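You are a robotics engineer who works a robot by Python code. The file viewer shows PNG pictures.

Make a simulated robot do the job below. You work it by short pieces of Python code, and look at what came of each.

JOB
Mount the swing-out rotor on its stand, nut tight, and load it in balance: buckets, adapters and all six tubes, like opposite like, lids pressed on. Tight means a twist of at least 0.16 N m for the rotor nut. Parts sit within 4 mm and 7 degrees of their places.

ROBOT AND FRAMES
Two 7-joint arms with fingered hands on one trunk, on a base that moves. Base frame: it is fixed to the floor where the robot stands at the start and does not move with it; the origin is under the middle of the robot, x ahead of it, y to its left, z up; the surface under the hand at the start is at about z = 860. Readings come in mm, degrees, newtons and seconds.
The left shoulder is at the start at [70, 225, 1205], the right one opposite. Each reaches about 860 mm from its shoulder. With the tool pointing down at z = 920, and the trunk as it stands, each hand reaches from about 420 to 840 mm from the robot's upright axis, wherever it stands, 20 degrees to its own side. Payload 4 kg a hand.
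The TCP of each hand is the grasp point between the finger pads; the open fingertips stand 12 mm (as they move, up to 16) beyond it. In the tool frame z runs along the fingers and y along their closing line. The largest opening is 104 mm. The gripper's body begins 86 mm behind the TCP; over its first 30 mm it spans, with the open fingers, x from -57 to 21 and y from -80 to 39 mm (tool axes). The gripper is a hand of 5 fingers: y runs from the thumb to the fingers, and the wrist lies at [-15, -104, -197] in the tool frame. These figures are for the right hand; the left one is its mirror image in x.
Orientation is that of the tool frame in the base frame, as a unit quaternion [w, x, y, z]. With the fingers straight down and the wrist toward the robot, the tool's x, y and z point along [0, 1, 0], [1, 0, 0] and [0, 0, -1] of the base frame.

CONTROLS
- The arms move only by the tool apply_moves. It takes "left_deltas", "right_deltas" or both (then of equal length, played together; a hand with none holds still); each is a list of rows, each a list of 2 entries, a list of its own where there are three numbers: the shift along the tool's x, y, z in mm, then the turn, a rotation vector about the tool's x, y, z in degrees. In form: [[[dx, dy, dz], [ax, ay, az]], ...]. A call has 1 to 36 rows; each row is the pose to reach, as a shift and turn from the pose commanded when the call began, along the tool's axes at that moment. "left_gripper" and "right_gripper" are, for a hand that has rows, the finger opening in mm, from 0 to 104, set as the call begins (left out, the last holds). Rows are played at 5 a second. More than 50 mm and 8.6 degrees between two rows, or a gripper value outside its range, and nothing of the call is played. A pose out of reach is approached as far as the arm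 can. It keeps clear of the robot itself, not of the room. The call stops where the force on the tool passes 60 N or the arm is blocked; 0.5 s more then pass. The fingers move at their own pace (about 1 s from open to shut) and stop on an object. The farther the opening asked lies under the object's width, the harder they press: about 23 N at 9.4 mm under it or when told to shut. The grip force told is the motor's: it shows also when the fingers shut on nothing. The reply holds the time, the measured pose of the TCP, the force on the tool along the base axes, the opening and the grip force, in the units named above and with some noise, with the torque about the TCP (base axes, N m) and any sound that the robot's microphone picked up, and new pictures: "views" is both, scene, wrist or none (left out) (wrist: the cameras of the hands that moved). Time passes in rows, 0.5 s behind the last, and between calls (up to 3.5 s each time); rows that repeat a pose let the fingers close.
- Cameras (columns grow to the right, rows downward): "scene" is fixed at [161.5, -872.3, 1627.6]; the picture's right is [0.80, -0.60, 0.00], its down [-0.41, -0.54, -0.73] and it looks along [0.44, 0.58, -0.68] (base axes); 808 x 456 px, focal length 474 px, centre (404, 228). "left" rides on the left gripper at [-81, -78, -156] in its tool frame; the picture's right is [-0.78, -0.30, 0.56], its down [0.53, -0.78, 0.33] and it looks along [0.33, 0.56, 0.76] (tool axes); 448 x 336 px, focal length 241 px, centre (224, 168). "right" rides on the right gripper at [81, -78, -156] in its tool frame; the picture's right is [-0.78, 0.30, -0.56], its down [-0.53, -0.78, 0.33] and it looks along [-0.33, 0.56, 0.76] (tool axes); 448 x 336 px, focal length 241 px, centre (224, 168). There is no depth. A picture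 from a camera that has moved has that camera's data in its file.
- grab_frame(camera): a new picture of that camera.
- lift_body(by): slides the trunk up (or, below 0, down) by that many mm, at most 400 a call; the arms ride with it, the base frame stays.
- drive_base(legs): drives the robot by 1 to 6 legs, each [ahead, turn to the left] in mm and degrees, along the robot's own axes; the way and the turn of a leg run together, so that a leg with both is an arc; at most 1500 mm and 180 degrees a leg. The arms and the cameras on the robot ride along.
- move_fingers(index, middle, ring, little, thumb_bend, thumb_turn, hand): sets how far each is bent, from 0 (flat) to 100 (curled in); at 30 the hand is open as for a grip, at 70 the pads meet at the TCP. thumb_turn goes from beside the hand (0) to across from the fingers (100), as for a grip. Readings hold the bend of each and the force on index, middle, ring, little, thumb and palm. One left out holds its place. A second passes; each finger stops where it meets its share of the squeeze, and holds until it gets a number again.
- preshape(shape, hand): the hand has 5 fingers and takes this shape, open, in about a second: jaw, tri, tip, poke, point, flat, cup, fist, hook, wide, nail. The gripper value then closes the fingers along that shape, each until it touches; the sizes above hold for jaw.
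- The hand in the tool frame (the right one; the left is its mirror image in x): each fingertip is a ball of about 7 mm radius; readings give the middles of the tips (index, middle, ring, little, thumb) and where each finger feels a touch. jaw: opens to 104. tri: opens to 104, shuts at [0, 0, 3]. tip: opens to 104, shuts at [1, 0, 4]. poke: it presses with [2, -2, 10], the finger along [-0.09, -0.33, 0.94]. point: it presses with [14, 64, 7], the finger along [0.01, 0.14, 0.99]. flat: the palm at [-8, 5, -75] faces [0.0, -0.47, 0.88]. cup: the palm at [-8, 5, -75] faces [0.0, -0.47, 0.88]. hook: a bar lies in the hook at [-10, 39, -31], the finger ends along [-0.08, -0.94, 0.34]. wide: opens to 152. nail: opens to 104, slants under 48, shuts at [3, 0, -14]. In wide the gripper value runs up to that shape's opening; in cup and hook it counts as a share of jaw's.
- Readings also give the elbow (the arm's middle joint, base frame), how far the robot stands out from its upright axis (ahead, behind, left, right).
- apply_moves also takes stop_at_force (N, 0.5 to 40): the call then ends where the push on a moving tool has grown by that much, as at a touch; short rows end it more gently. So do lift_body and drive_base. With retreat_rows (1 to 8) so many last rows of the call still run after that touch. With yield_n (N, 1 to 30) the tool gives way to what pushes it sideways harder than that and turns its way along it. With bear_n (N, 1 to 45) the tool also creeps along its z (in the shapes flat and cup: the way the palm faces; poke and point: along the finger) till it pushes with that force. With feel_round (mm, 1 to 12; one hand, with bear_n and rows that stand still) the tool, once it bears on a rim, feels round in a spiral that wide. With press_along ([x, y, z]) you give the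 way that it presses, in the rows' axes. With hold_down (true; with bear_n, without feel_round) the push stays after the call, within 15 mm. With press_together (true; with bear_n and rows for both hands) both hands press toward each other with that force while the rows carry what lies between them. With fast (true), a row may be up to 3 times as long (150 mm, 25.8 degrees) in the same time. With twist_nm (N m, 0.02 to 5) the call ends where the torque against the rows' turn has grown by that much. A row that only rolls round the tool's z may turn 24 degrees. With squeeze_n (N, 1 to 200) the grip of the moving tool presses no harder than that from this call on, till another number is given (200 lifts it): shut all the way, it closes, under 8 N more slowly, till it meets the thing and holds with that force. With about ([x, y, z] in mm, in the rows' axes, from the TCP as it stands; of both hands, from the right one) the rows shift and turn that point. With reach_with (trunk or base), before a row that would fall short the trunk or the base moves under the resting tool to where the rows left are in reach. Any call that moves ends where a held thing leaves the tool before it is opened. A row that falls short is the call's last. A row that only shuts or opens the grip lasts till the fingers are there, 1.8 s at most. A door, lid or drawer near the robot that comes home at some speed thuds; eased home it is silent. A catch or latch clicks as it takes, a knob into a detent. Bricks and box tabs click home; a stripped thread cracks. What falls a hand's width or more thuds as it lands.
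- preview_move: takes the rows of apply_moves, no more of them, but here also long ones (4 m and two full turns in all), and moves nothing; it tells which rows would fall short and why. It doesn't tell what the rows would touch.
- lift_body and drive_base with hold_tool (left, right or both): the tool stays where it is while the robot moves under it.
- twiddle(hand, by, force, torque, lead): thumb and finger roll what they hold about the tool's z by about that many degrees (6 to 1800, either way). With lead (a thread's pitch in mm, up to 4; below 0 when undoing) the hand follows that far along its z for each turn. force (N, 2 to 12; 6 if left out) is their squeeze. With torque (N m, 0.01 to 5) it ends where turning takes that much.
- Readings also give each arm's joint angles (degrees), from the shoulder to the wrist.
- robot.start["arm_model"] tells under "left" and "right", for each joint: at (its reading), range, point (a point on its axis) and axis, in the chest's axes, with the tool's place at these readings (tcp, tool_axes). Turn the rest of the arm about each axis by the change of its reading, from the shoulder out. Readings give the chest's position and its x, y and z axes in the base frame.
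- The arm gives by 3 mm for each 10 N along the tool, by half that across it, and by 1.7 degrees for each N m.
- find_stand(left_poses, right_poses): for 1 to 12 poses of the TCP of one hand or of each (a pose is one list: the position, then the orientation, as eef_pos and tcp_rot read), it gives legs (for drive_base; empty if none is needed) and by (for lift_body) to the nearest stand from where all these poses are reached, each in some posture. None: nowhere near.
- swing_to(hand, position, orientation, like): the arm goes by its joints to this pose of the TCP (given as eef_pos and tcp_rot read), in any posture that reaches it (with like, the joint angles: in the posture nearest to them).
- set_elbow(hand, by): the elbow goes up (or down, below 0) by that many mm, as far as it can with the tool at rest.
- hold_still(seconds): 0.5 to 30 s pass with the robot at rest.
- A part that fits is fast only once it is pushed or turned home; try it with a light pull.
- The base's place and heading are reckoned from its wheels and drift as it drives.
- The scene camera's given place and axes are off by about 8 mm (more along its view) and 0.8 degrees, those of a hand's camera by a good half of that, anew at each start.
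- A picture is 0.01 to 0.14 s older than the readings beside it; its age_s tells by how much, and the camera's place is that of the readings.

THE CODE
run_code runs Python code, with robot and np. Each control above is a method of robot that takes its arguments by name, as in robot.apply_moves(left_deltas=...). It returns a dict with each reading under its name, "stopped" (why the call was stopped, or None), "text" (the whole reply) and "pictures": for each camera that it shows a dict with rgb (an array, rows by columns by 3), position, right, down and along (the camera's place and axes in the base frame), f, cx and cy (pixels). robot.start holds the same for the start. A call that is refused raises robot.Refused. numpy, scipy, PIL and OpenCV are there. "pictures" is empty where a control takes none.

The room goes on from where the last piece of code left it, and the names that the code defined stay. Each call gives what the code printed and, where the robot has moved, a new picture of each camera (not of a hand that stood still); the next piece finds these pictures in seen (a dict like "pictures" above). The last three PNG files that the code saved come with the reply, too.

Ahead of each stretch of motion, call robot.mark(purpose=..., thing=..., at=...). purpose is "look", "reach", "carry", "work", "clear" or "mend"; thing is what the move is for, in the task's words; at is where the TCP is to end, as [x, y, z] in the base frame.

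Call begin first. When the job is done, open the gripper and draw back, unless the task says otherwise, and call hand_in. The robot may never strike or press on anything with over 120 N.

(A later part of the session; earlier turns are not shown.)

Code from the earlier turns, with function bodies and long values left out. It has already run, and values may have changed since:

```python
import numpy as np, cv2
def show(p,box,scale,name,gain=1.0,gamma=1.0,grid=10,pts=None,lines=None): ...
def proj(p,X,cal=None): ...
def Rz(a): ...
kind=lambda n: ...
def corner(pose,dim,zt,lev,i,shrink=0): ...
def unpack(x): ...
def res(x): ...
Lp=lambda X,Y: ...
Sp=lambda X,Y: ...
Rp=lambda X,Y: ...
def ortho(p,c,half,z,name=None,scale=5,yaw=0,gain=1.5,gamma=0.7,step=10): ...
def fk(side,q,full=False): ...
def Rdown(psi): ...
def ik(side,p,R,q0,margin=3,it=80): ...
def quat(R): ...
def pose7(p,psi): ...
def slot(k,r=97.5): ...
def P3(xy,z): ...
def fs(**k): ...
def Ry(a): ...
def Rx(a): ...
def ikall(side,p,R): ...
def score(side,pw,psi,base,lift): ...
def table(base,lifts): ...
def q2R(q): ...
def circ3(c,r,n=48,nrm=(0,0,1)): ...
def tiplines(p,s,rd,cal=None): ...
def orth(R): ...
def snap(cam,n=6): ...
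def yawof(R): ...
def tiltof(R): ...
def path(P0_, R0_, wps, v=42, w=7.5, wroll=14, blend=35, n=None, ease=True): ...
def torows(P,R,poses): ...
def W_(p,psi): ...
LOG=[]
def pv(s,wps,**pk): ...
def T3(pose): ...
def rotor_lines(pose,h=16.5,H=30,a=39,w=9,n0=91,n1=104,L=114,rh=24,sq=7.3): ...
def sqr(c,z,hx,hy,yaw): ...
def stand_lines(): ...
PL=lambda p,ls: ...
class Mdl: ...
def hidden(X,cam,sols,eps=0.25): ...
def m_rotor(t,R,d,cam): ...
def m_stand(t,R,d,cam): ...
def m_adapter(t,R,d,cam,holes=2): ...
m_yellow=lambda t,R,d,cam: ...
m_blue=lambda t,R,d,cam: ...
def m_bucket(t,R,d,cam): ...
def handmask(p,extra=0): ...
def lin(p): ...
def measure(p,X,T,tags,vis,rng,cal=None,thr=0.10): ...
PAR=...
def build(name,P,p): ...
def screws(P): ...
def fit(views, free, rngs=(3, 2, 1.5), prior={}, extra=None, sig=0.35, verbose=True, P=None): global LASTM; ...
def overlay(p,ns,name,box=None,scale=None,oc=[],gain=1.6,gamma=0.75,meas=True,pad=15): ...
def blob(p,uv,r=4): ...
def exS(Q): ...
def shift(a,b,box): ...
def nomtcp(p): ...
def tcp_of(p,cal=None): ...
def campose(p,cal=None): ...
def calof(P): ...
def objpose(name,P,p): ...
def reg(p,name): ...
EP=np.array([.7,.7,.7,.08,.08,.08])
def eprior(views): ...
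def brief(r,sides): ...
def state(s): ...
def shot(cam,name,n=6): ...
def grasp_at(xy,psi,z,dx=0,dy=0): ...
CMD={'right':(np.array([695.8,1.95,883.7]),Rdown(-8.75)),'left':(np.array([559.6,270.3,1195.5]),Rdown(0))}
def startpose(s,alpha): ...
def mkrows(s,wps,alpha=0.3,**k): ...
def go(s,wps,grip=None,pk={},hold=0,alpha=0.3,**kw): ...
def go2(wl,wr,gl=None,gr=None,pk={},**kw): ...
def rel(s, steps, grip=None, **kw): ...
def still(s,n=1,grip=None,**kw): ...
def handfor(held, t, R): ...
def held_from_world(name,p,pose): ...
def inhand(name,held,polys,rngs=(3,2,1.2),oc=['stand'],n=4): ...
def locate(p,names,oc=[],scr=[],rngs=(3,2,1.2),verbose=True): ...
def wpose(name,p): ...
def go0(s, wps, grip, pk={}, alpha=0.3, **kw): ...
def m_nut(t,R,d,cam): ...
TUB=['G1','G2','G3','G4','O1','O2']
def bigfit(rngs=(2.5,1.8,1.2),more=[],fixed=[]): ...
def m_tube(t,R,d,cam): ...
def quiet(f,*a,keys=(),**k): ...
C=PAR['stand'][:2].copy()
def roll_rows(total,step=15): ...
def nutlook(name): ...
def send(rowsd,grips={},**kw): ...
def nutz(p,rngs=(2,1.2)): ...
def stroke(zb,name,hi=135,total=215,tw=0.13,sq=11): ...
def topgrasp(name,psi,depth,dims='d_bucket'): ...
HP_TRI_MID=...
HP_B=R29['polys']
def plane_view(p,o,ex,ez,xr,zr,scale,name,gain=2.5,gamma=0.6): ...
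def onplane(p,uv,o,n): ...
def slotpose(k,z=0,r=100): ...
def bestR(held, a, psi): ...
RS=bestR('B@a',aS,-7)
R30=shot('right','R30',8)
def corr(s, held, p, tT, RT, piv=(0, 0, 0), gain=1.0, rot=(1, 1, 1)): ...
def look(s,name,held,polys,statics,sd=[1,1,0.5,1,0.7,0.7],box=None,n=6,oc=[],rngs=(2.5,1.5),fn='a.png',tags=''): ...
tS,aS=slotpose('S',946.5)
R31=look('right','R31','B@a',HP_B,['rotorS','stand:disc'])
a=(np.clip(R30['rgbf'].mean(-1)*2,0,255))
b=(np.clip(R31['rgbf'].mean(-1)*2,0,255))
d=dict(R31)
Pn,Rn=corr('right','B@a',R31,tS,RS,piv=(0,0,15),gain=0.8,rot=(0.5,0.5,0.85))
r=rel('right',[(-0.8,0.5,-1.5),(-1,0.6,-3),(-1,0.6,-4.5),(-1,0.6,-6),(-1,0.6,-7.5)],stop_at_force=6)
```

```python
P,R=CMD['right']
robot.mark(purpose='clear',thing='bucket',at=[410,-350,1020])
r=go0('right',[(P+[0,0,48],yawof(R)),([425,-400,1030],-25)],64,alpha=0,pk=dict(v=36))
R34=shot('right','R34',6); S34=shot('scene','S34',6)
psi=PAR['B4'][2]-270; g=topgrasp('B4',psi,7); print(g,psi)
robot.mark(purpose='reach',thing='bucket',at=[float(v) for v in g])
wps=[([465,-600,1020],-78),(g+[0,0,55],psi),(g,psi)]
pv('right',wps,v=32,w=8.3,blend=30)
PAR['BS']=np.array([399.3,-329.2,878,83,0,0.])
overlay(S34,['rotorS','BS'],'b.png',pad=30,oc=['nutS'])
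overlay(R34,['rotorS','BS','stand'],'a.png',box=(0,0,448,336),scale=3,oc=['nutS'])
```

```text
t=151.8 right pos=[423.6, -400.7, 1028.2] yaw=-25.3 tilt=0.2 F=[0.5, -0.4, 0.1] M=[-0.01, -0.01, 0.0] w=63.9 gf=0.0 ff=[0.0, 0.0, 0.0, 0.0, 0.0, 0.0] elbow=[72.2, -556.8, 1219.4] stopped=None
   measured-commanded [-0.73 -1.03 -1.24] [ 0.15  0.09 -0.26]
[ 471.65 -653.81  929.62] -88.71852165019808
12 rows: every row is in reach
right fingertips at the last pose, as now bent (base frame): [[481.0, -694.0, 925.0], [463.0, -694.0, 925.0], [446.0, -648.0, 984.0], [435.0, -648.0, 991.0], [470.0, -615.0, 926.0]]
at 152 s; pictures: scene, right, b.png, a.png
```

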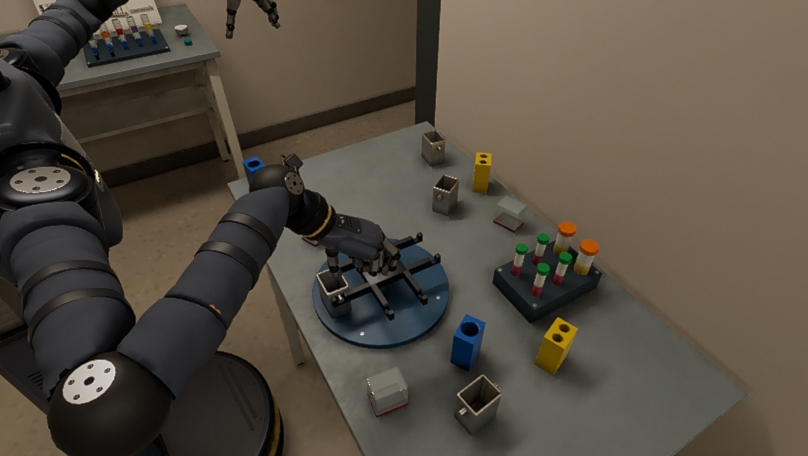

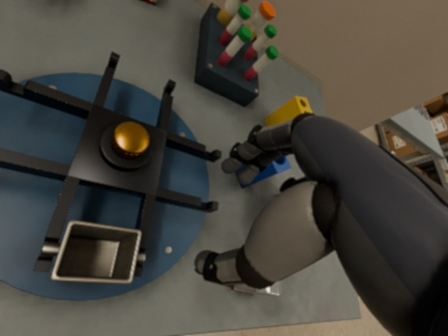

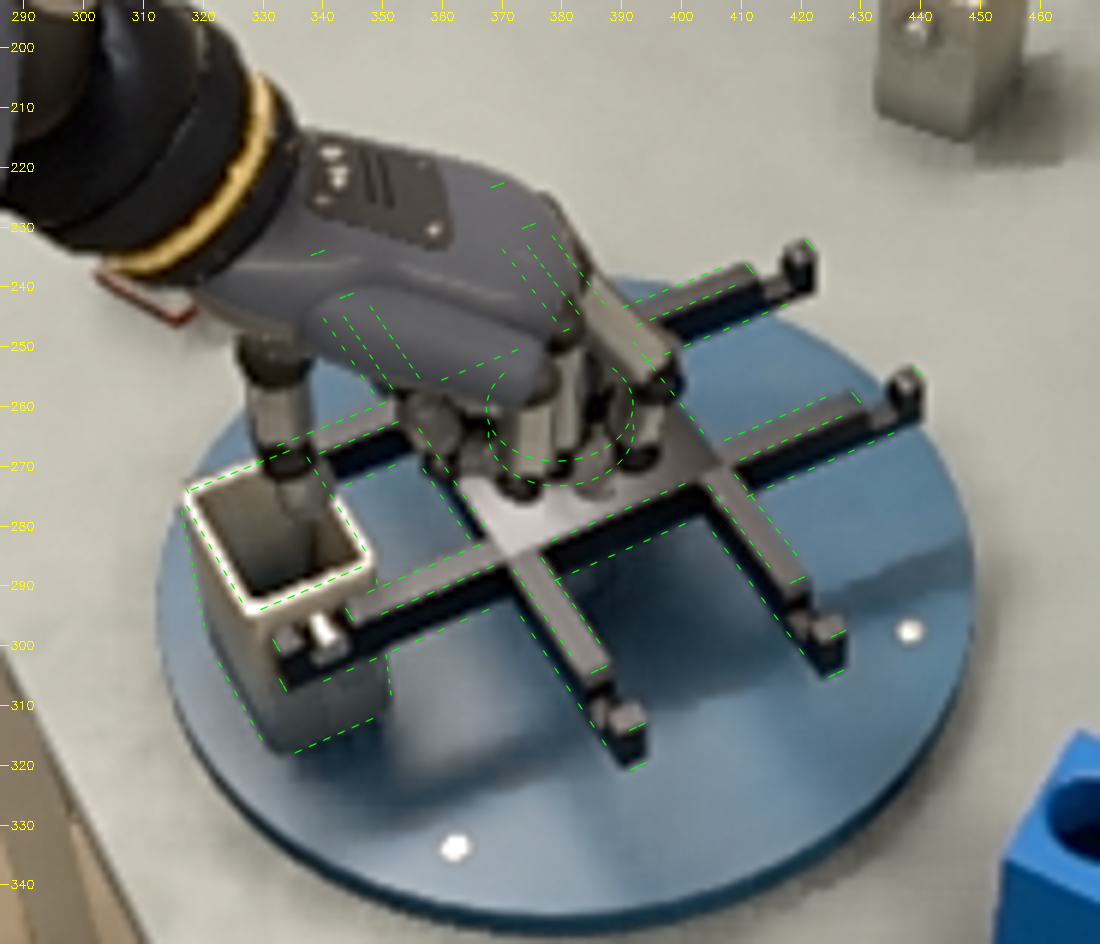

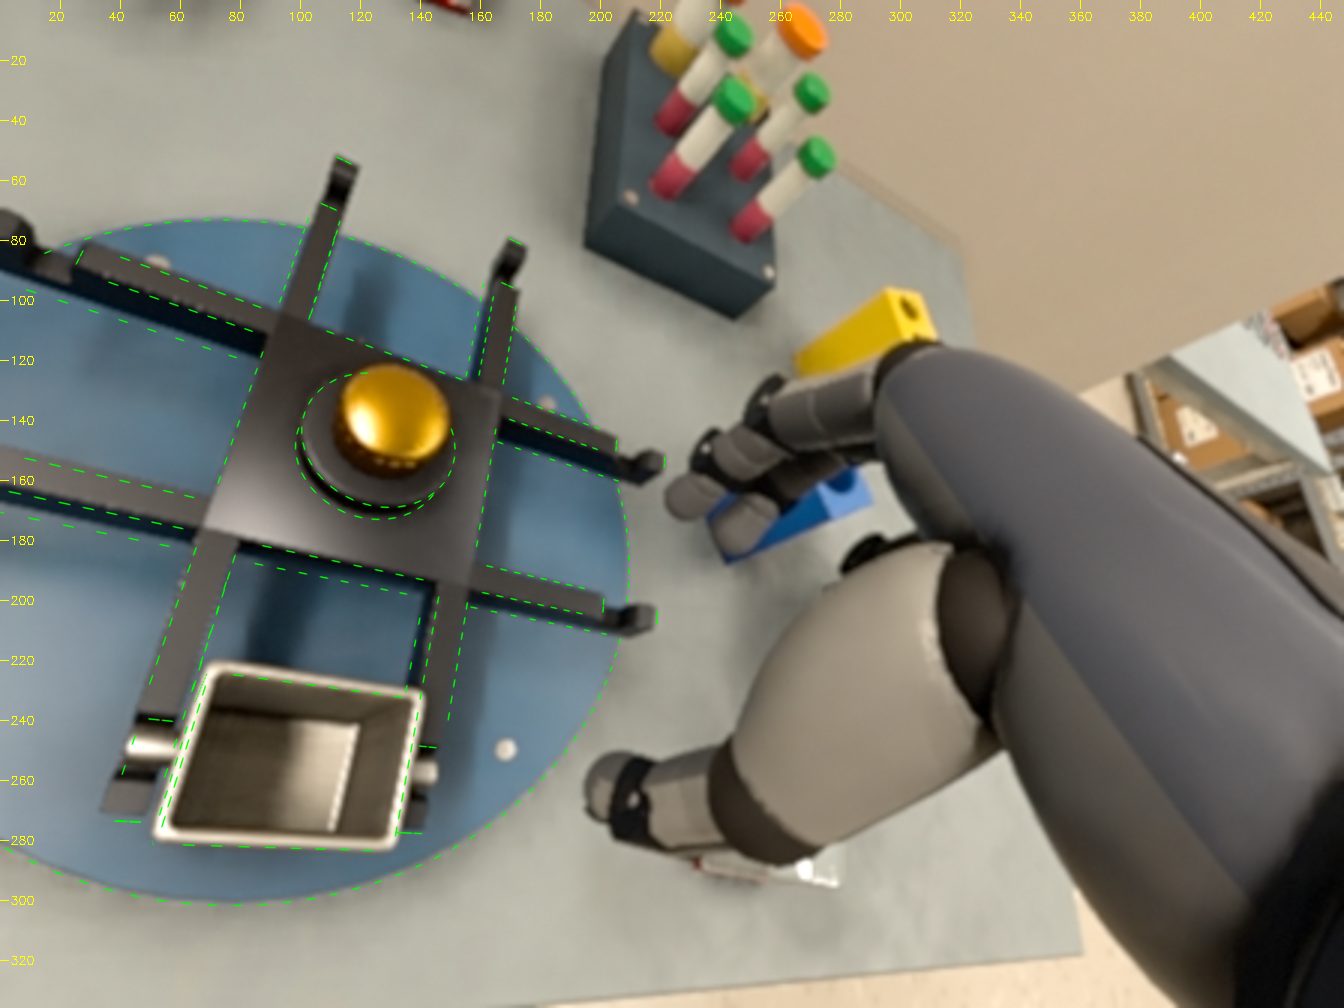

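```python
r=go('right',wps,pk=dict(v=32,w=8.3,blend=30))
e=state('right')[0]-g; print(e)
R35=shot('right','R35',4); R35['polys']=HP_TRI_MID; S35=shot('scene','S35',6)
if np.linalg.norm(e)<5:
    r=still('right',2,grip=0,squeeze_n=14); print(r.get('right_touch'),r['right_fingertips'])
    R36=shot('right','R36',6); R36['polys']=HP_B
    PAR['B4'][2]=PAR['B4'][2]-180 if PAR['B4'][2]>90 else PAR['B4'][2]
    print(held_from_world('B@a',R36,PAR['B4']))
    fit([(R36,['B@a'])],['B@a'],prior={'B@a':(None,np.array([2,2,0.5,2,0.7,0.7]))},rngs=(3,2,1.2))
    overlay(R36,['B@a'],'a.png',box=(130,140,300,290),scale=5)
R34['polys']=HP_TRI_MID
PAR['nutS'][:3]=[*C,955]
PAR['rotorS_old']=PAR['rotorS'].copy()
S34['polys']=[[(280,180),(380,220),(402,255),(395,278),(355,278),(340,280),(325,262),(280,230)]]
ep=eprior([(R34,)])
fit([(R34,['rotorS','stand:disc','BS']+TUB,['nutS']),(S34,['rotorS','BS'],['nutS'])],['rotorS','BS','e_R34'],prior=ep,rngs=(2.5,1.5,1.2),sig=0.5)
```

```text
t=154.5 right pos=[470.0, -657.1, 927.3] yaw=-88.6 tilt=0.4 F=[0.1, -0.2, -0.2] M=[0.0, 0.0, 0.01] w=63.9 gf=0.1 ff=[0.0, 0.0, 0.1, 0.0, 0.1, 0.0] elbow=[151.6, -544.9, 1190.8] stopped=None
   measured-commanded [-2.13 -2.9  -2.66] [-0.1   0.37  0.05]
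[-1.52 -2.61 -2.07]
t=156.6 right pos=[470.1, -657.5, 927.6] yaw=-88.5 tilt=0.4 F=[0.0, -0.6, 0.9] M=[-0.05, 0.04, -0.01] w=35.3 gf=14.1 ff=[6.6, 7.8, 0.1, 0.0, 14.1, 0.1] elbow=[151.8, -544.4, 1191.6] stopped=None
   measured-commanded [-2.07 -3.28 -2.33] [-0.17  0.36  0.1 ]
[[8.9, 20.1, 3.5], [-8.1, 19.4, 4.3], None, None, [-0.1, -24.1, 2.8]] [[8.4, 24.4, 4.9], [-7.7, 24.4, 4.8], [-25.0, -7.4, -62.1], [-35.8, -6.6, -67.9], [0.0, -28.9, 3.3]]
[ -3.19   1.92 -65.69  89.82   0.21  -0.34]
B@a [ -3.9    3.02 -65.76  89.3    0.47  -0.82] +- [0.45 0.17 0.47 0.36 0.31 0.12]
r:B@a:29:0.08
rotorS [ 499.04 -341.5   922.75   -7.67   -0.06   -0.12] +- [0.13 0.13 0.21 0.04 0.11 0.1 ]
BS [ 399.43 -329.48  877.32   82.47    0.51    0.35] +- [0.31 0.21 0.34 0.23 0.26 0.14]
e_R34 [-0.52  0.05 -0.13 -0.03  0.03  0.03] +- [0.11 0.22 0.17 0.05 0.04 0.03]
r:rotorS:276:0.16 r:stand:78:0.08 r:BS:48:0.07 r:G1:68:0.22 r:G2:69:0.09 r:G3:68:0.17 r:G4:65:0.18 r:O1:11:0.16 r:O2:49:0.17 s:rotorS:149:0.06 s:BS:49:0.07
at 157 s; pictures: scene, right, a.png
```

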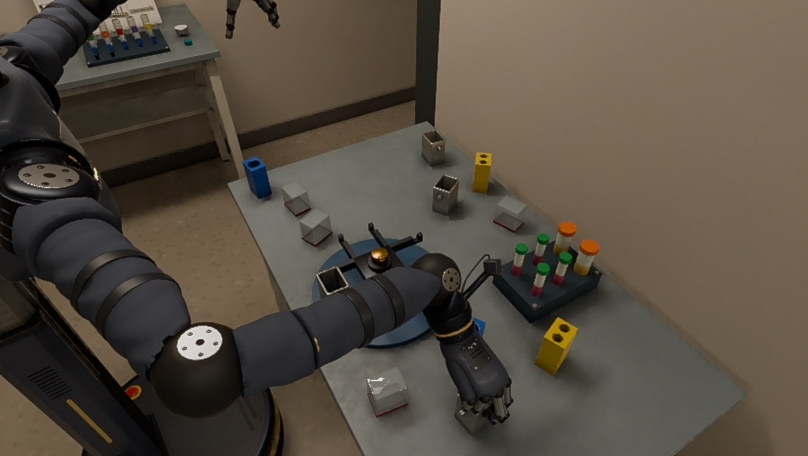

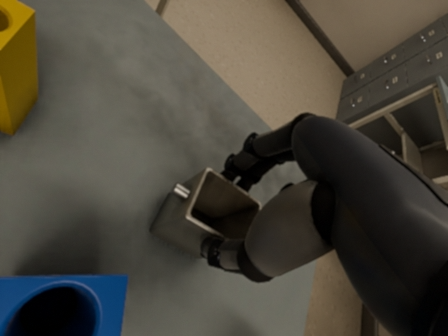

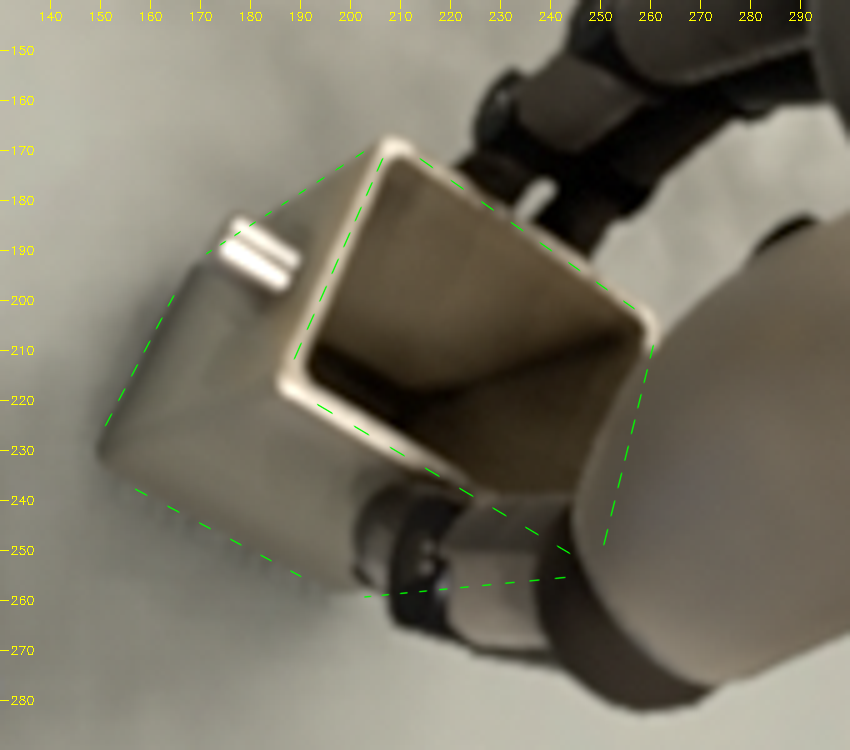

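```python
def locate(p,names,oc=[],scr=[],rngs=(3,2,1.2),verbose=True,free=[],prior={}):
    fr=[p['drift']]+list(free); pr={p['drift']:(np.zeros(6),EP*1.3),**prior}
    if any(n.startswith('rotorS') for n in names):
        fr.append(('rotorS',[3])); pr['rotorS']=(None,np.array([1,1,1,0.7,1,1]))
    fit([(p,names,oc)],fr,prior=pr,rngs=rngs,sig=0.5,verbose=verbose)
held_from_world('B@a',R36,PAR['B4'])
tE,aE=slotpose('E',955); RE=bestR('B@a',aE,-97); Pg,Rg=handfor('B@a',tE,RE); print(tE,Pg,yawof(Rg),tiltof(Rg))
P,R=CMD['right']
wps=[(P+[0,0,108],R),(Pg+[0,-25,22],Rg),(Pg,Rg)]
rows=mkrows('right',wps+[(Pg-[0,0,80],Rg)],v=34); pr=robot.preview_move(right_deltas=rows)['text']; print(pr)
if pr.startswith('every'):
    robot.mark(purpose='carry',thing='bucket',at=[float(Pg[0]),float(Pg[1]),943.0])
    r=go('right',wps,pk=dict(v=32)); print(r['right_fingertips'])
    R37=look('right','R37','B@a',HP_B,['rotorS','stand:disc','U1'],box=(60,60,400,336),sd=[1.5,1.5,0.6,2,1,1],rngs=(3,2,1.2),oc=['nutS']); print(PAR['rotorS'])
    tE,aE=slotpose('E',946.5); RE=bestR('B@a',aE,-97); corr('right','B@a',R37,tE,RE,piv=(0,0,15))
```

```text
[ 485.7  -440.61  955.  ] [ 483.8  -443.33 1020.71] -97.48817771860188 0.39859353862990815
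every row is in reach
right fingertips at the last pose, as now bent (base frame): [[488.0, -469.0, 936.0], [472.0, -466.0, 937.0], [460.0, -433.0, 1003.0], [449.0, -432.0, 1009.0], [487.0, -415.0, 937.0]]
t=159.4 right pos=[483.1, -443.1, 1021.8] yaw=-97.6 tilt=0.5 F=[1.1, -0.1, -1.6] M=[0.0, -0.02, 0.02] w=35.6 gf=14.3 ff=[6.7, 7.6, 0.0, 0.0, 14.2, 0.1] elbow=[229.1, -514.5, 1218.7] stopped=None
   measured-commanded [-1.37 -1.04 -0.37] [ 0.1   0.22 -0.04]
[[8.4, 24.4, 4.9], [-8.9, 24.2, 4.4], [-24.4, -5.4, -65.4], [-37.6, -6.0, -69.7], [0.0, -28.9, 3.3]]
B@a [ -3.51   2.19 -66.23  89.04   0.2   -0.24] +- [0.23 0.17 0.55 0.35 0.17 0.13]
r:B@a:31:0.17
   e [ 0.83 -0.15  0.66 -0.04  0.18  0.01] world [ 485.69 -440.49  955.66] [-8.52  0.06  0.4 ]
[ 499.04 -341.5   922.75   -7.54   -0.06   -0.12]
   error [ 0.14 -0.12 -9.16] turn [-0.12 -0.39  0.98]
at 159 s; pictures: scene, right, a.png
```

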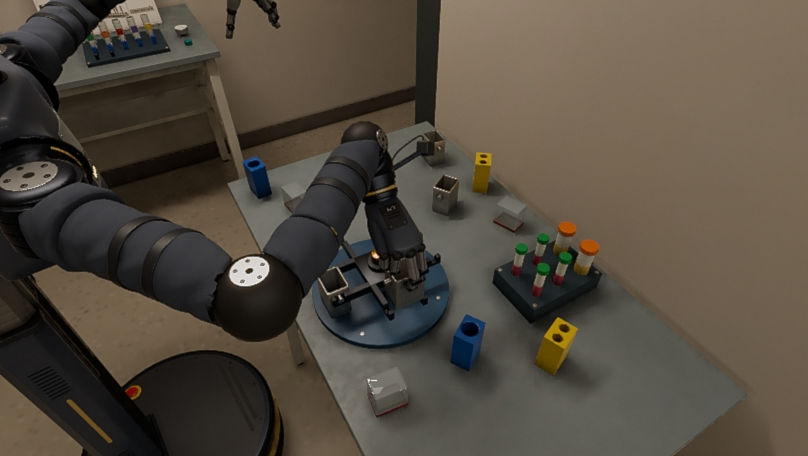

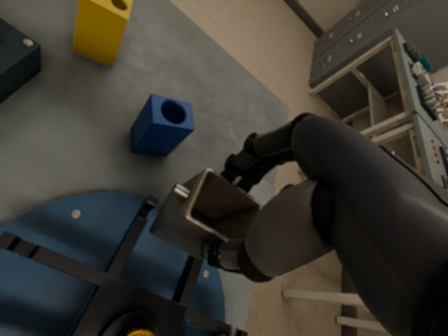

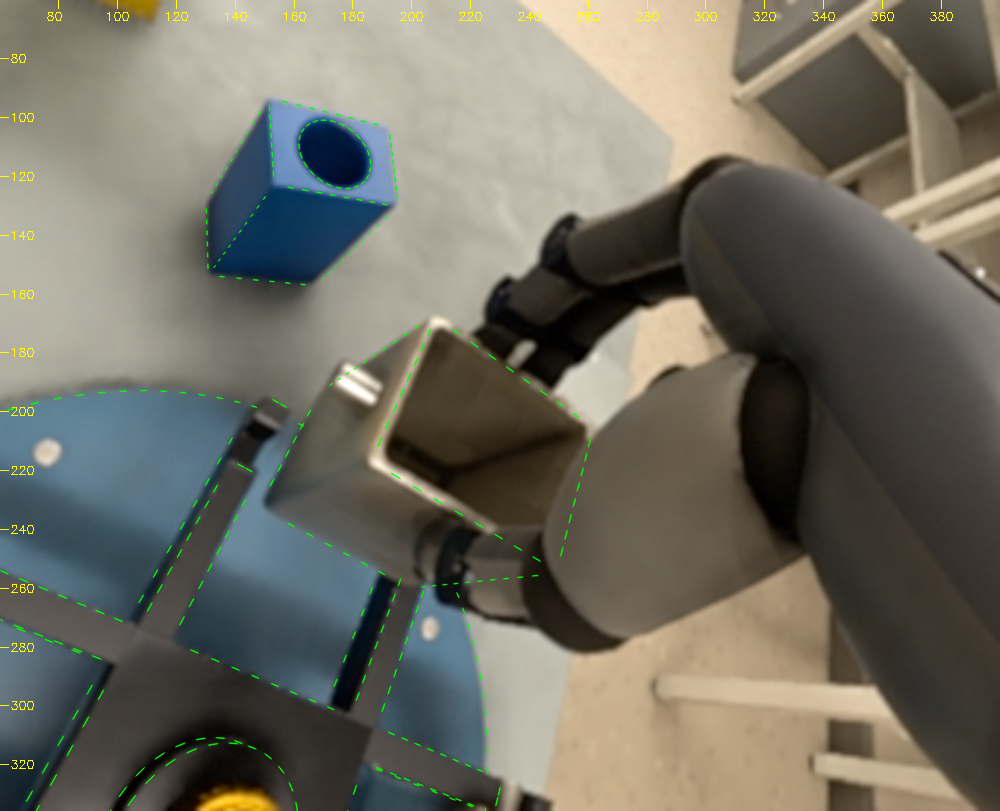

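```python
def decay(s,f=0.3):
    e=state(s)[0]-CMD[s][0]; e[2]=0; return f*e
Pn,Rn=corr('right','B@a',R37,tE,RE,piv=(0,0,15),rot=(0.5,0.5,0.9)); Pn=Pn+decay('right')
r=go('right',[(Pn,Rn),(Pn-[0,0,75],Rn)],pk=dict(v=5,blend=2),alpha=0,stop_at_force=5); print(r['right_fingertips'])
R38=look('right','R38','B@a',HP_B,['rotorS','stand:disc','U1'],box=(60,60,400,336),sd=[1.5,1.5,0.7,2,1,1],rngs=(3.5,2.5,1.5),oc=['nutS']); print(PAR['rotorS'],slotpose('E'))
```

```text
error [ 0.14 -0.12 -9.16] turn [-0.12 -0.39  0.98]
t=161.2 right pos=[483.1, -444.9, 1006.7] yaw=-96.7 tilt=0.4 F=[0.7, 0.5, 0.8] M=[0.0, 0.0, -0.01] w=36.3 gf=13.7 ff=[6.3, 7.6, 0.0, 0.0, 14.0, 0.1] elbow=[228.2, -516.5, 1210.7] stopped=stopped in row 6 (right hand): the force on the tool changed by as much as was asked; the commanded pose now lies on the row's line, as far along as the tool got
   > stopped in row 6 (right hand): the force on the tool changed by as much as was asked; the commanded pose now lies on the row's line, as far along as the tool got
[[8.4, 24.4, 4.9], [-8.9, 24.2, 4.4], [-25.4, -4.4, -65.5], [-37.6, -6.0, -69.7], [-0.6, -29.1, 3.2]]
B@a [ -3.74  -0.86 -66.25  90.     0.57   2.22] +- [0.22 0.18 0.6  0.31 0.18 0.13]
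r:B@a:33:0.10
   e [ 0.52  0.83  0.54  0.01  0.17 -0.1 ] world [ 483.15 -440.96  940.67] [-6.73  0.37  2.73]
[ 499.04 -341.5   922.75   -7.96   -0.06   -0.12] (array([ 485.2 , -440.54,    0.  ]), np.float64(262.03959537885805))
at 161 s; pictures: scene, right, a.png
```

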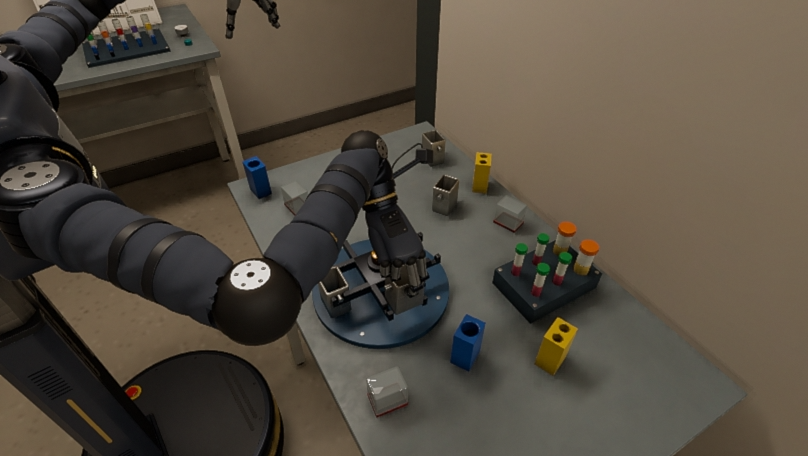

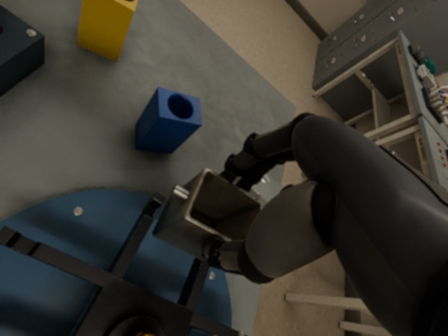

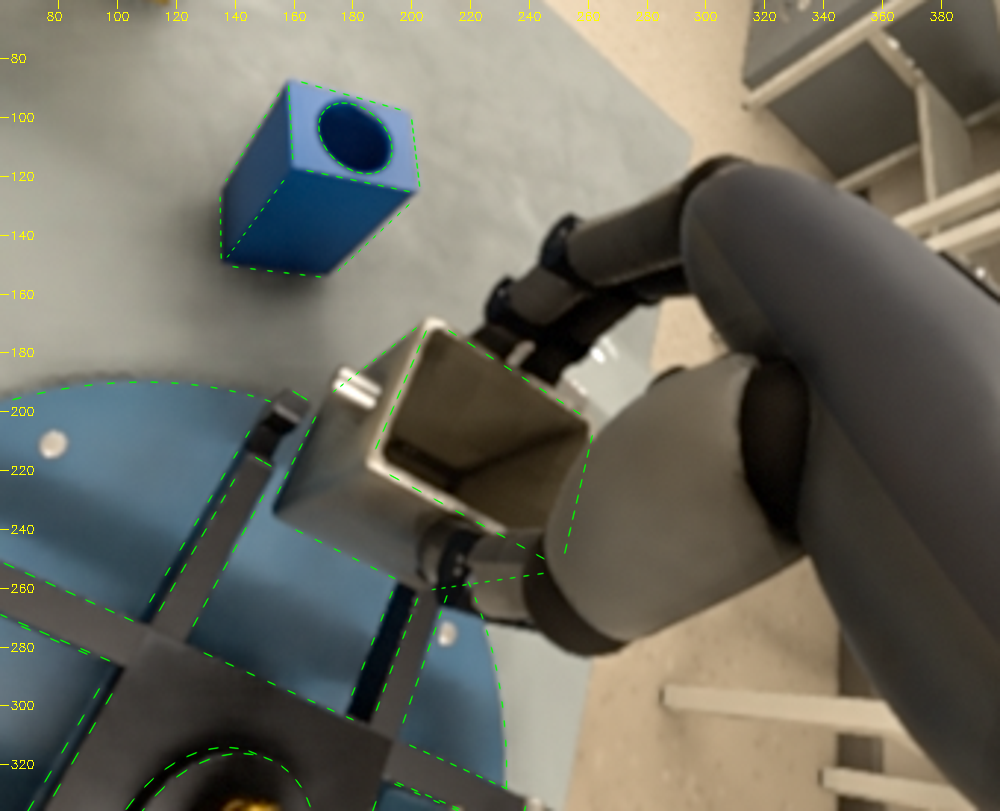

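```python
tE,aE=slotpose('E',944.5); RE=bestR('B@a',aE,-97)
Pn,Rn=corr('right','B@a',R38,tE+RE@[0.4,0,0],RE,piv=(0,0,0))
P,R=CMD['right']
r=go('right',[(P+[0,0,3],R),(Pn,Rn)],pk=dict(v=3,w=1.5,blend=1),alpha=0)
R39=look('right','R39','B@a',HP_B,['rotorS','stand:disc','U1'],box=(120,150,280,300),sd=[1.5,1.5,0.7,2,1,1],rngs=(3.5,2.5,1.5),oc=['nutS']); print(PAR['rotorS'],slotpose('E'))
tE,aE=slotpose('E',944.5); RE=bestR('B@a',aE,-97); Pn,Rn=corr('right','B@a',R39,tE+RE@[0.4,0,0],RE,piv=(0,0,0))
```

```text
error [2.44 0.37 3.83] turn [-0.72 -2.66 -1.24]
t=162.4 right pos=[480.9, -440.8, 1009.8] yaw=-97.9 tilt=2.6 F=[-0.2, 0.4, -1.8] M=[-0.03, 0.01, 0.01] w=36.5 gf=13.9 ff=[6.4, 7.2, 0.1, 0.1, 13.7, 0.0] elbow=[220.1, -518.5, 1212.9] stopped=None
   measured-commanded [-0.74  2.23 -0.13] [ 0.08 -0.17 -0.1 ]
B@a [ -3.79   0.81 -66.68  90.31   0.74   0.47] +- [0.23 0.18 0.62 0.35 0.17 0.15]
r:B@a:32:0.07
   e [-0.07 -0.89  0.71 -0.    0.23  0.05] world [ 485.96 -440.29  943.91] [-7.59  0.24 -1.85]
[ 499.04 -341.5   922.75   -8.04   -0.06   -0.12] (array([ 485.06, -440.52,    0.  ]), np.float64(261.9591812385198))
   error [-0.5  -0.28  0.59] turn [ 0.02  1.87 -0.44]
at 162 s; pictures: scene, right, a.png
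```

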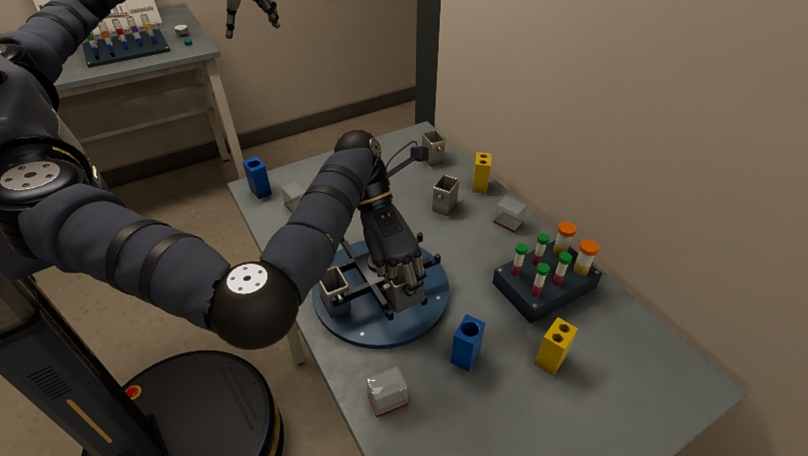

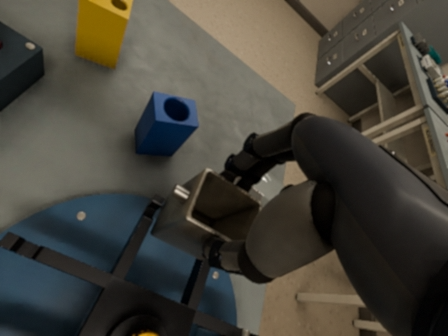

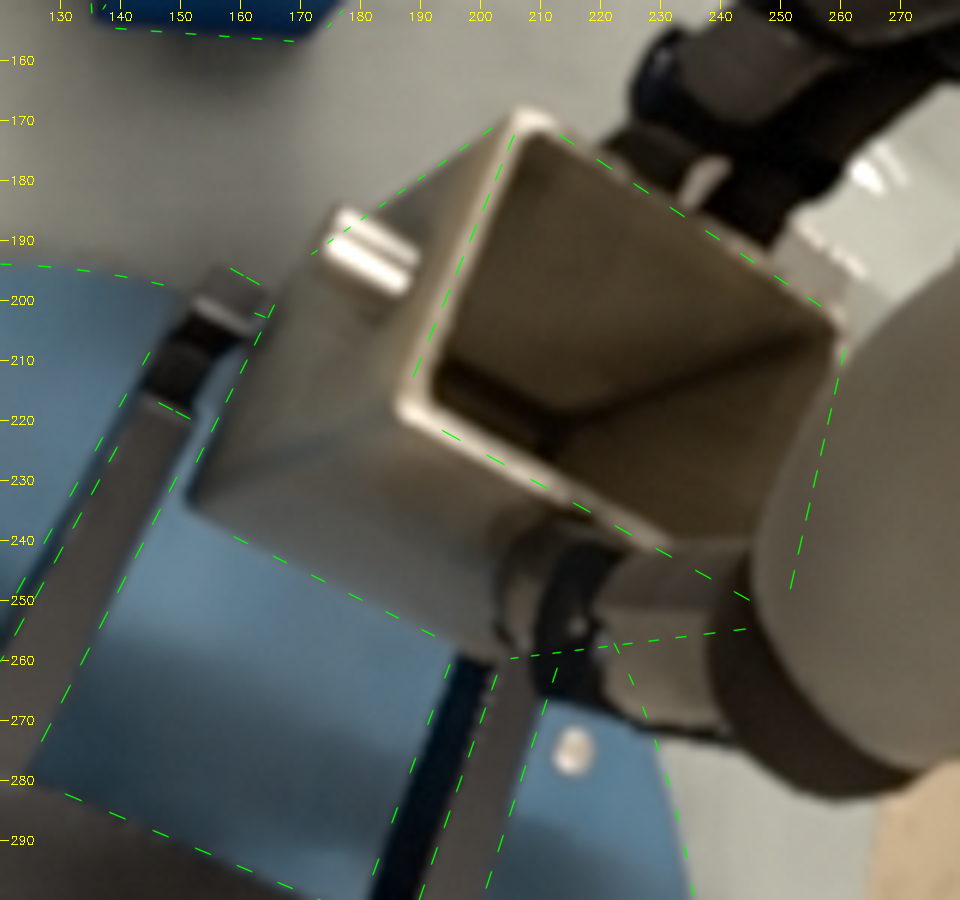

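```python
P,R=CMD['right']
r=go('right',[(P+[-0.2,-0.2,-5],R),(Pn-[0,0,16],Rn),(Pn-[0,0,72],Rn)],pk=dict(v=5,blend=2),alpha=0,stop_at_force=5); print(r['right_fingertips'])
R40=look('right','R40','B@a',HP_B,['rotorS','stand:disc','U1'],box=(60,60,400,336),sd=[1.5,1.5,0.7,2,1,1],rngs=(3.5,2.5,1.5),oc=['nutS']); print(PAR['rotorS'],slotpose('E'))
```

```text
t=163.8 right pos=[482.9, -443.3, 1005.5] yaw=-98.0 tilt=1.6 F=[0.0, 0.3, 1.2] M=[0.01, -0.04, 0.02] w=36.2 gf=14.4 ff=[7.5, 6.4, 0.1, 0.0, 14.3, 0.0] elbow=[223.5, -517.0, 1208.7] stopped=stopped in row 5 (right hand): the force on the tool changed by as much as was asked; the commanded pose now lies on the row's line, as far along as the tool got
   > stopped in row 5 (right hand): the force on the tool changed by as much as was asked; the commanded pose now lies on the row's line, as far along as the tool got
[[8.4, 24.4, 4.9], [-8.9, 24.2, 4.4], [-25.4, -4.4, -65.5], [-37.6, -6.0, -69.7], [1.0, -28.8, 2.6]]
B@a [ -4.1    5.13 -65.96  89.44   1.3   -3.25] +- [0.23 0.22 0.6  0.37 0.17 0.17]
r:B@a:32:0.24
   e [-0.1   0.35  0.1   0.01  0.24 -0.04] world [ 490.45 -440.36  939.15] [-8.56  0.98 -4.62]
[ 499.04 -341.5   922.75   -5.85   -0.06   -0.12] (array([ 488.85, -440.98,    0.  ]), np.float64(264.1488757461638))
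at 164 s; pictures: scene, right, a.png
```

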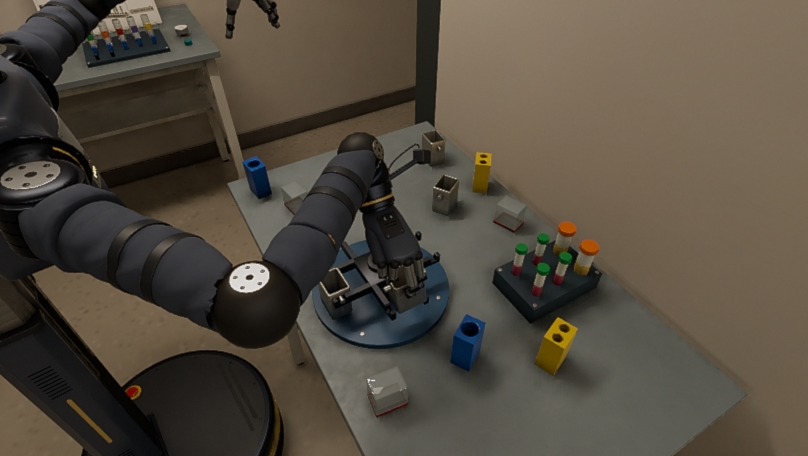

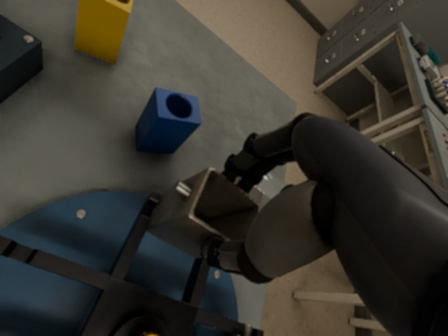

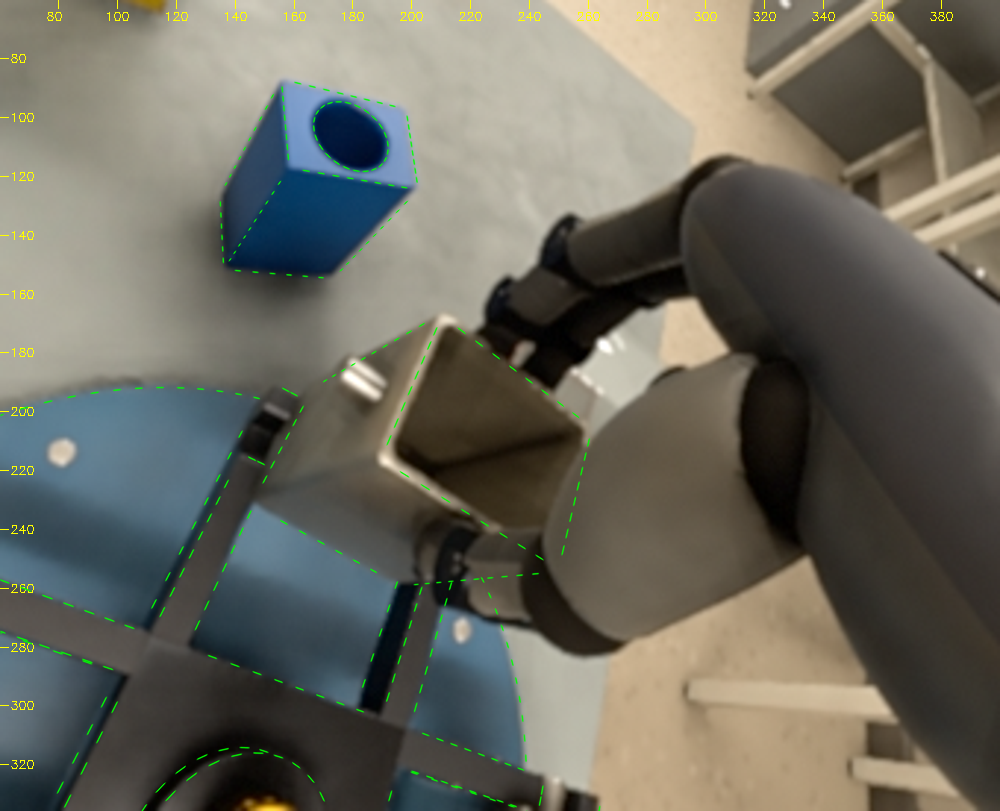

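```python
def objpath(s,held,p,poses):
    # hand waypoints (as commanded) for poses (t,R) of the held thing, given the measured hand pose in picture p
    Pm,Rm=tcp_of(p); P,R=CMD[s]; dR=R@Rm.T; out=[]
    for t,Ro in poses:
        Ph,Rh=handfor(held,t,Ro); out.append((Ph+(P-Pm),orth(dR@Rh)))
    return out
PAR['B@a']=np.array([-3.9,2.1,-66.4,90.1,0.8,-0.65])
Ry_=lambda a,yaw=-6.9:Rz(yaw)@Ry(a)
w=objpath('right','B@a',R40,[([490.5,-440.6,943.0],Ry_(-5)),([486.0,-440.6,943.0],Ry_(-5)),([486.4,-440.6,935],Ry_(-4)),([486.2,-440.6,921],Ry_(0))])
print([ (x[0]-CMD['right'][0]) for x in w])
P,R=CMD['right']
rows=torows(P,R,[w[0],w[0]]+path(*w[0],w[1:],v=3,w=1.5,blend=0.5,ease=False))
r=send({'right':rows},stop_at_force=6)
R41=look('right','R41','B@a',HP_B,['rotorS','stand:disc','U1'],box=(60,60,400,336),sd=[1.5,2.5,0.7,2,1,2],rngs=(4,2.5,1.5),oc=['nutS']); print(PAR['rotorS'],slotpose('E'))
```

```text
[array([-0.24,  0.41,  4.1 ]), array([-4.74,  0.41,  4.1 ]), array([-3.2 ,  0.27, -3.78]), array([  1.2 ,  -0.29, -17.53])]
t=166.0 right pos=[479.8, -443.1, 1002.2] yaw=-97.4 tilt=2.2 F=[-0.2, -0.5, 0.6] M=[0.01, -0.01, 0.02] w=34.5 gf=13.9 ff=[7.3, 6.4, 0.0, 0.1, 13.8, 0.0] elbow=[223.9, -516.3, 1204.7] stopped=stopped in row 9 (right hand): the force on the tool changed by as much as was asked; the commanded pose now lies on the row's line, as far along as the tool got
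   > stopped in row 9 (right hand): the force on the tool changed by as much as was asked; the commanded pose now lies on the row's line, as far along as the tool got
B@a [ -4.46   5.06 -66.43  89.2    2.05  -3.33] +- [0.22 0.49 0.69 0.63 0.18 0.55]
r:B@a:18:0.14
   e [ 0.72 -0.27  0.51 -0.    0.15 -0.09] world [ 487.98 -441.08  935.49] [-8.15  0.92 -5.27]
[ 499.04 -341.5   922.75   -4.04   -0.06   -0.12] (array([ 491.99, -441.25,    0.  ]), np.float64(265.95754244185684))
at 166 s; pictures: scene, a.png
```

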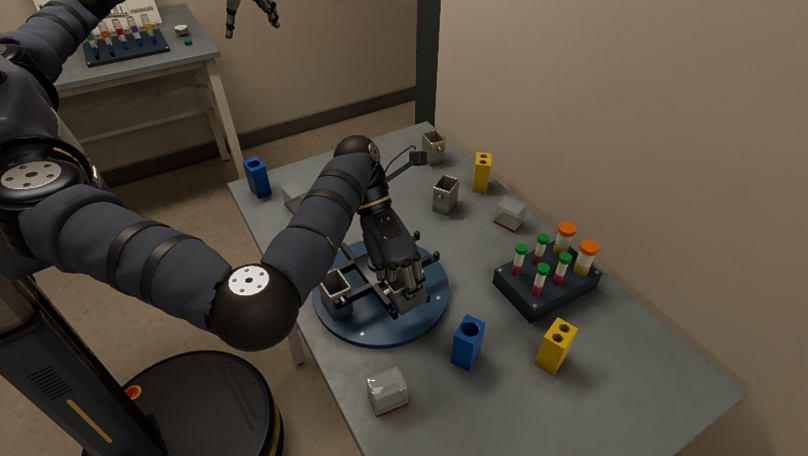

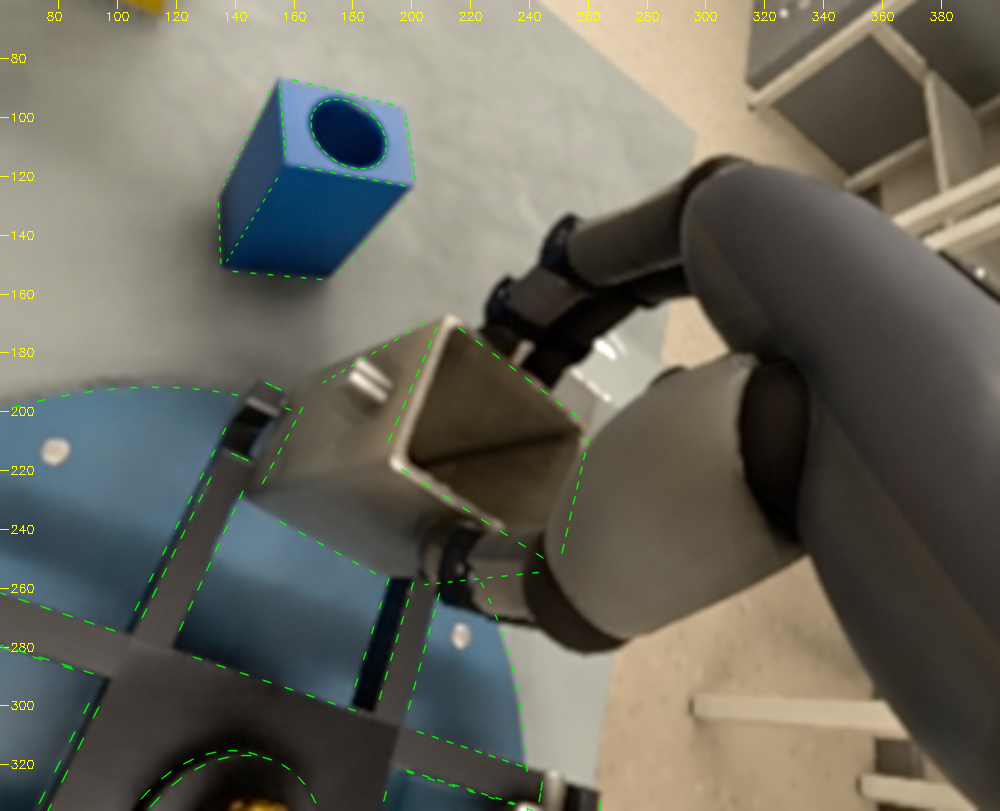

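```python
def multifit(p,held,oc,starts,sd,rngs=(3,2,1.2),tags=''):
    best=None
    for s0 in starts:
        PAR[held]=np.array(s0,float)
        fit([(p,[held+tags],oc)],[held],prior={held:(None,np.array(sd,float))},rngs=rngs,verbose=False)
        p_,n,i,m,nv,w=LASTM[0]; rr=((proj(p,build(n,PAR,p).out()[0][i])-m)*nv).sum(1)
        sc=(w*np.exp(-(rr/0.5)**2)).sum()
        if best is None or sc>best[0]: best=(sc,PAR[held].copy(),len(i))
    PAR[held]=best[1]; print(held,best)
multifit(R41,'B@a',['rotorS'],[[-4,2+1.15*(-a-0.6),-66.4,y,1,a] for a in (-3,-5,-7,-9,-11) for y in (88,91)],[1.5,2,1,2,1,2])
print(wpose('B@a',R41))
overlay(R41,['B@a','rotorS'],'a.png',box=(120,150,280,300),scale=6.5)
S41=shot('scene','S41',6); overlay(S41,['rotorS'],'b.png',box=(370,260,450,330),scale=12,gain=2)
```

```text
B@a (np.float64(27.890239991698717), array([ -4.16,  10.9 , -66.77,  90.76,   1.73,  -9.2 ]), 34)
(array([ 493.75, -442.14,  935.35]), array([ -6.61,   0.54, -11.1 ]))
at 166 s; pictures: a.png, b.png
```

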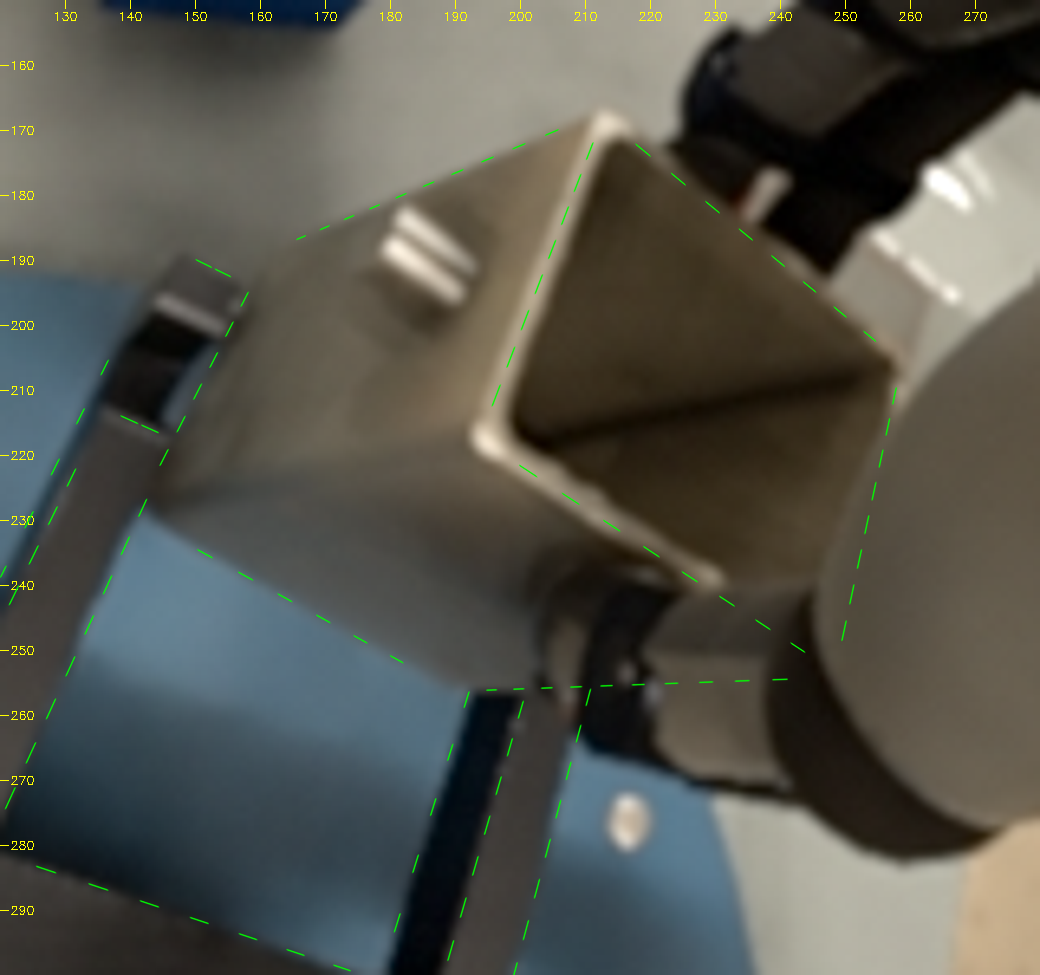

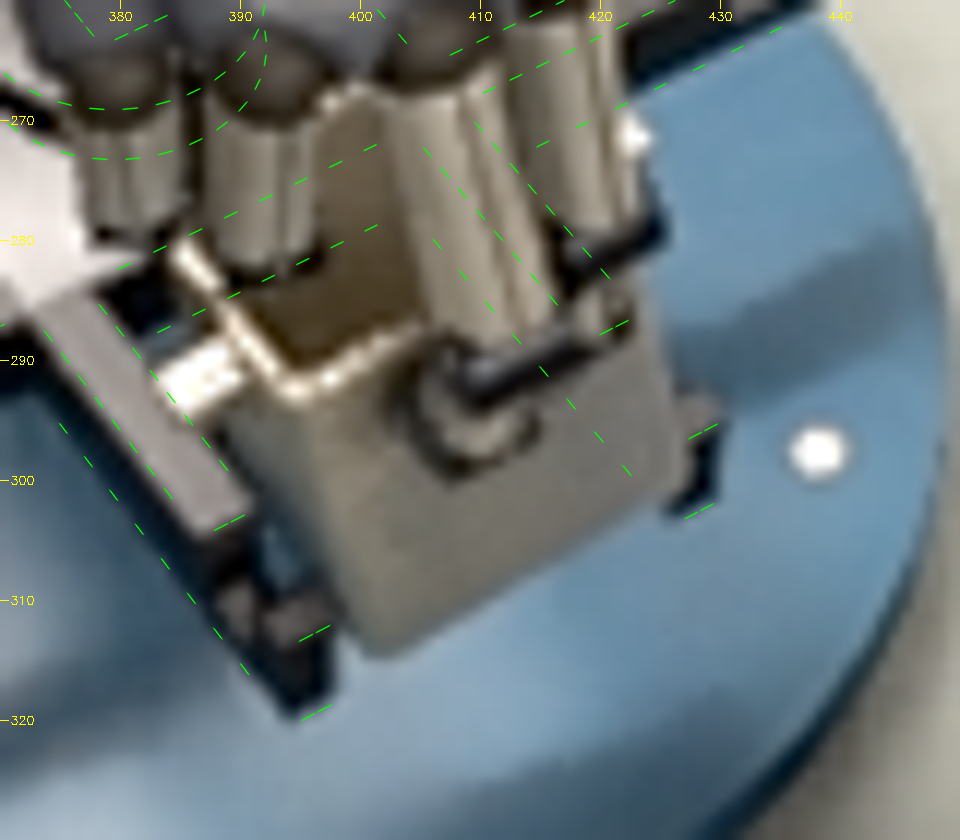

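```python
robot.mark(purpose='mend',thing='bucket',at=[484,-443,943])
r=rel('right',[(0,0,2),(0,0,5),(0,0,7.5),(0,0,7.5)],grip=0,squeeze_n=200)
R42=shot('right','R42',6);R42['polys']=HP_B
h=PAR['B@a'].copy()
multifit(R42,'B@a',['rotorS'],[[-4,2+1.05*(-a-0.6),-66.6,90.5,1.2,a] for a in (-5,-7,-9)],[1.5,2,1,2,1,2])
locate(R42,['rotorS','stand:disc','U1'],['B@a','nutS'],rngs=(4,2.5,1.5))
print(wpose('B@a',R42),slotpose('E'))
overlay(R42,['B@a','rotorS'],'a.png',box=(120,150,280,300),scale=6.5)
```

```text
t=167.0 right pos=[481.1, -443.9, 1008.7] yaw=-97.5 tilt=1.9 F=[0.2, -0.3, -1.3] M=[-0.02, -0.01, -0.01] w=32.8 gf=22.6 ff=[12.2, 11.7, 0.1, 0.1, 23.8, 0.0] elbow=[225.5, -517.3, 1209.5] stopped=None
   measured-commanded [ 1.99 -1.25 -0.84] [-0.1   0.63 -0.1 ]
B@a (np.float64(26.481543300156762), array([ -3.15,   8.94, -67.27,  90.29,   0.88,  -6.93]), 32)
e_R42 [-0.24  0.3  -0.11  0.04  0.22 -0.05] +- [0.12 0.11 0.19 0.08 0.07 0.03]
rotorS [ 499.04 -341.5   922.75   -4.1    -0.06   -0.12] +- [0.05]
r:rotorS:118:0.26 r:stand:25:0.25 r:U1:93:0.24
(array([ 491.92, -443.59,  940.5 ]), array([-7.16, -0.44, -8.15])) (array([ 491.89, -441.24,    0.  ]), np.float64(265.89713085084975))
at 167 s; pictures: scene, right, a.png
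```

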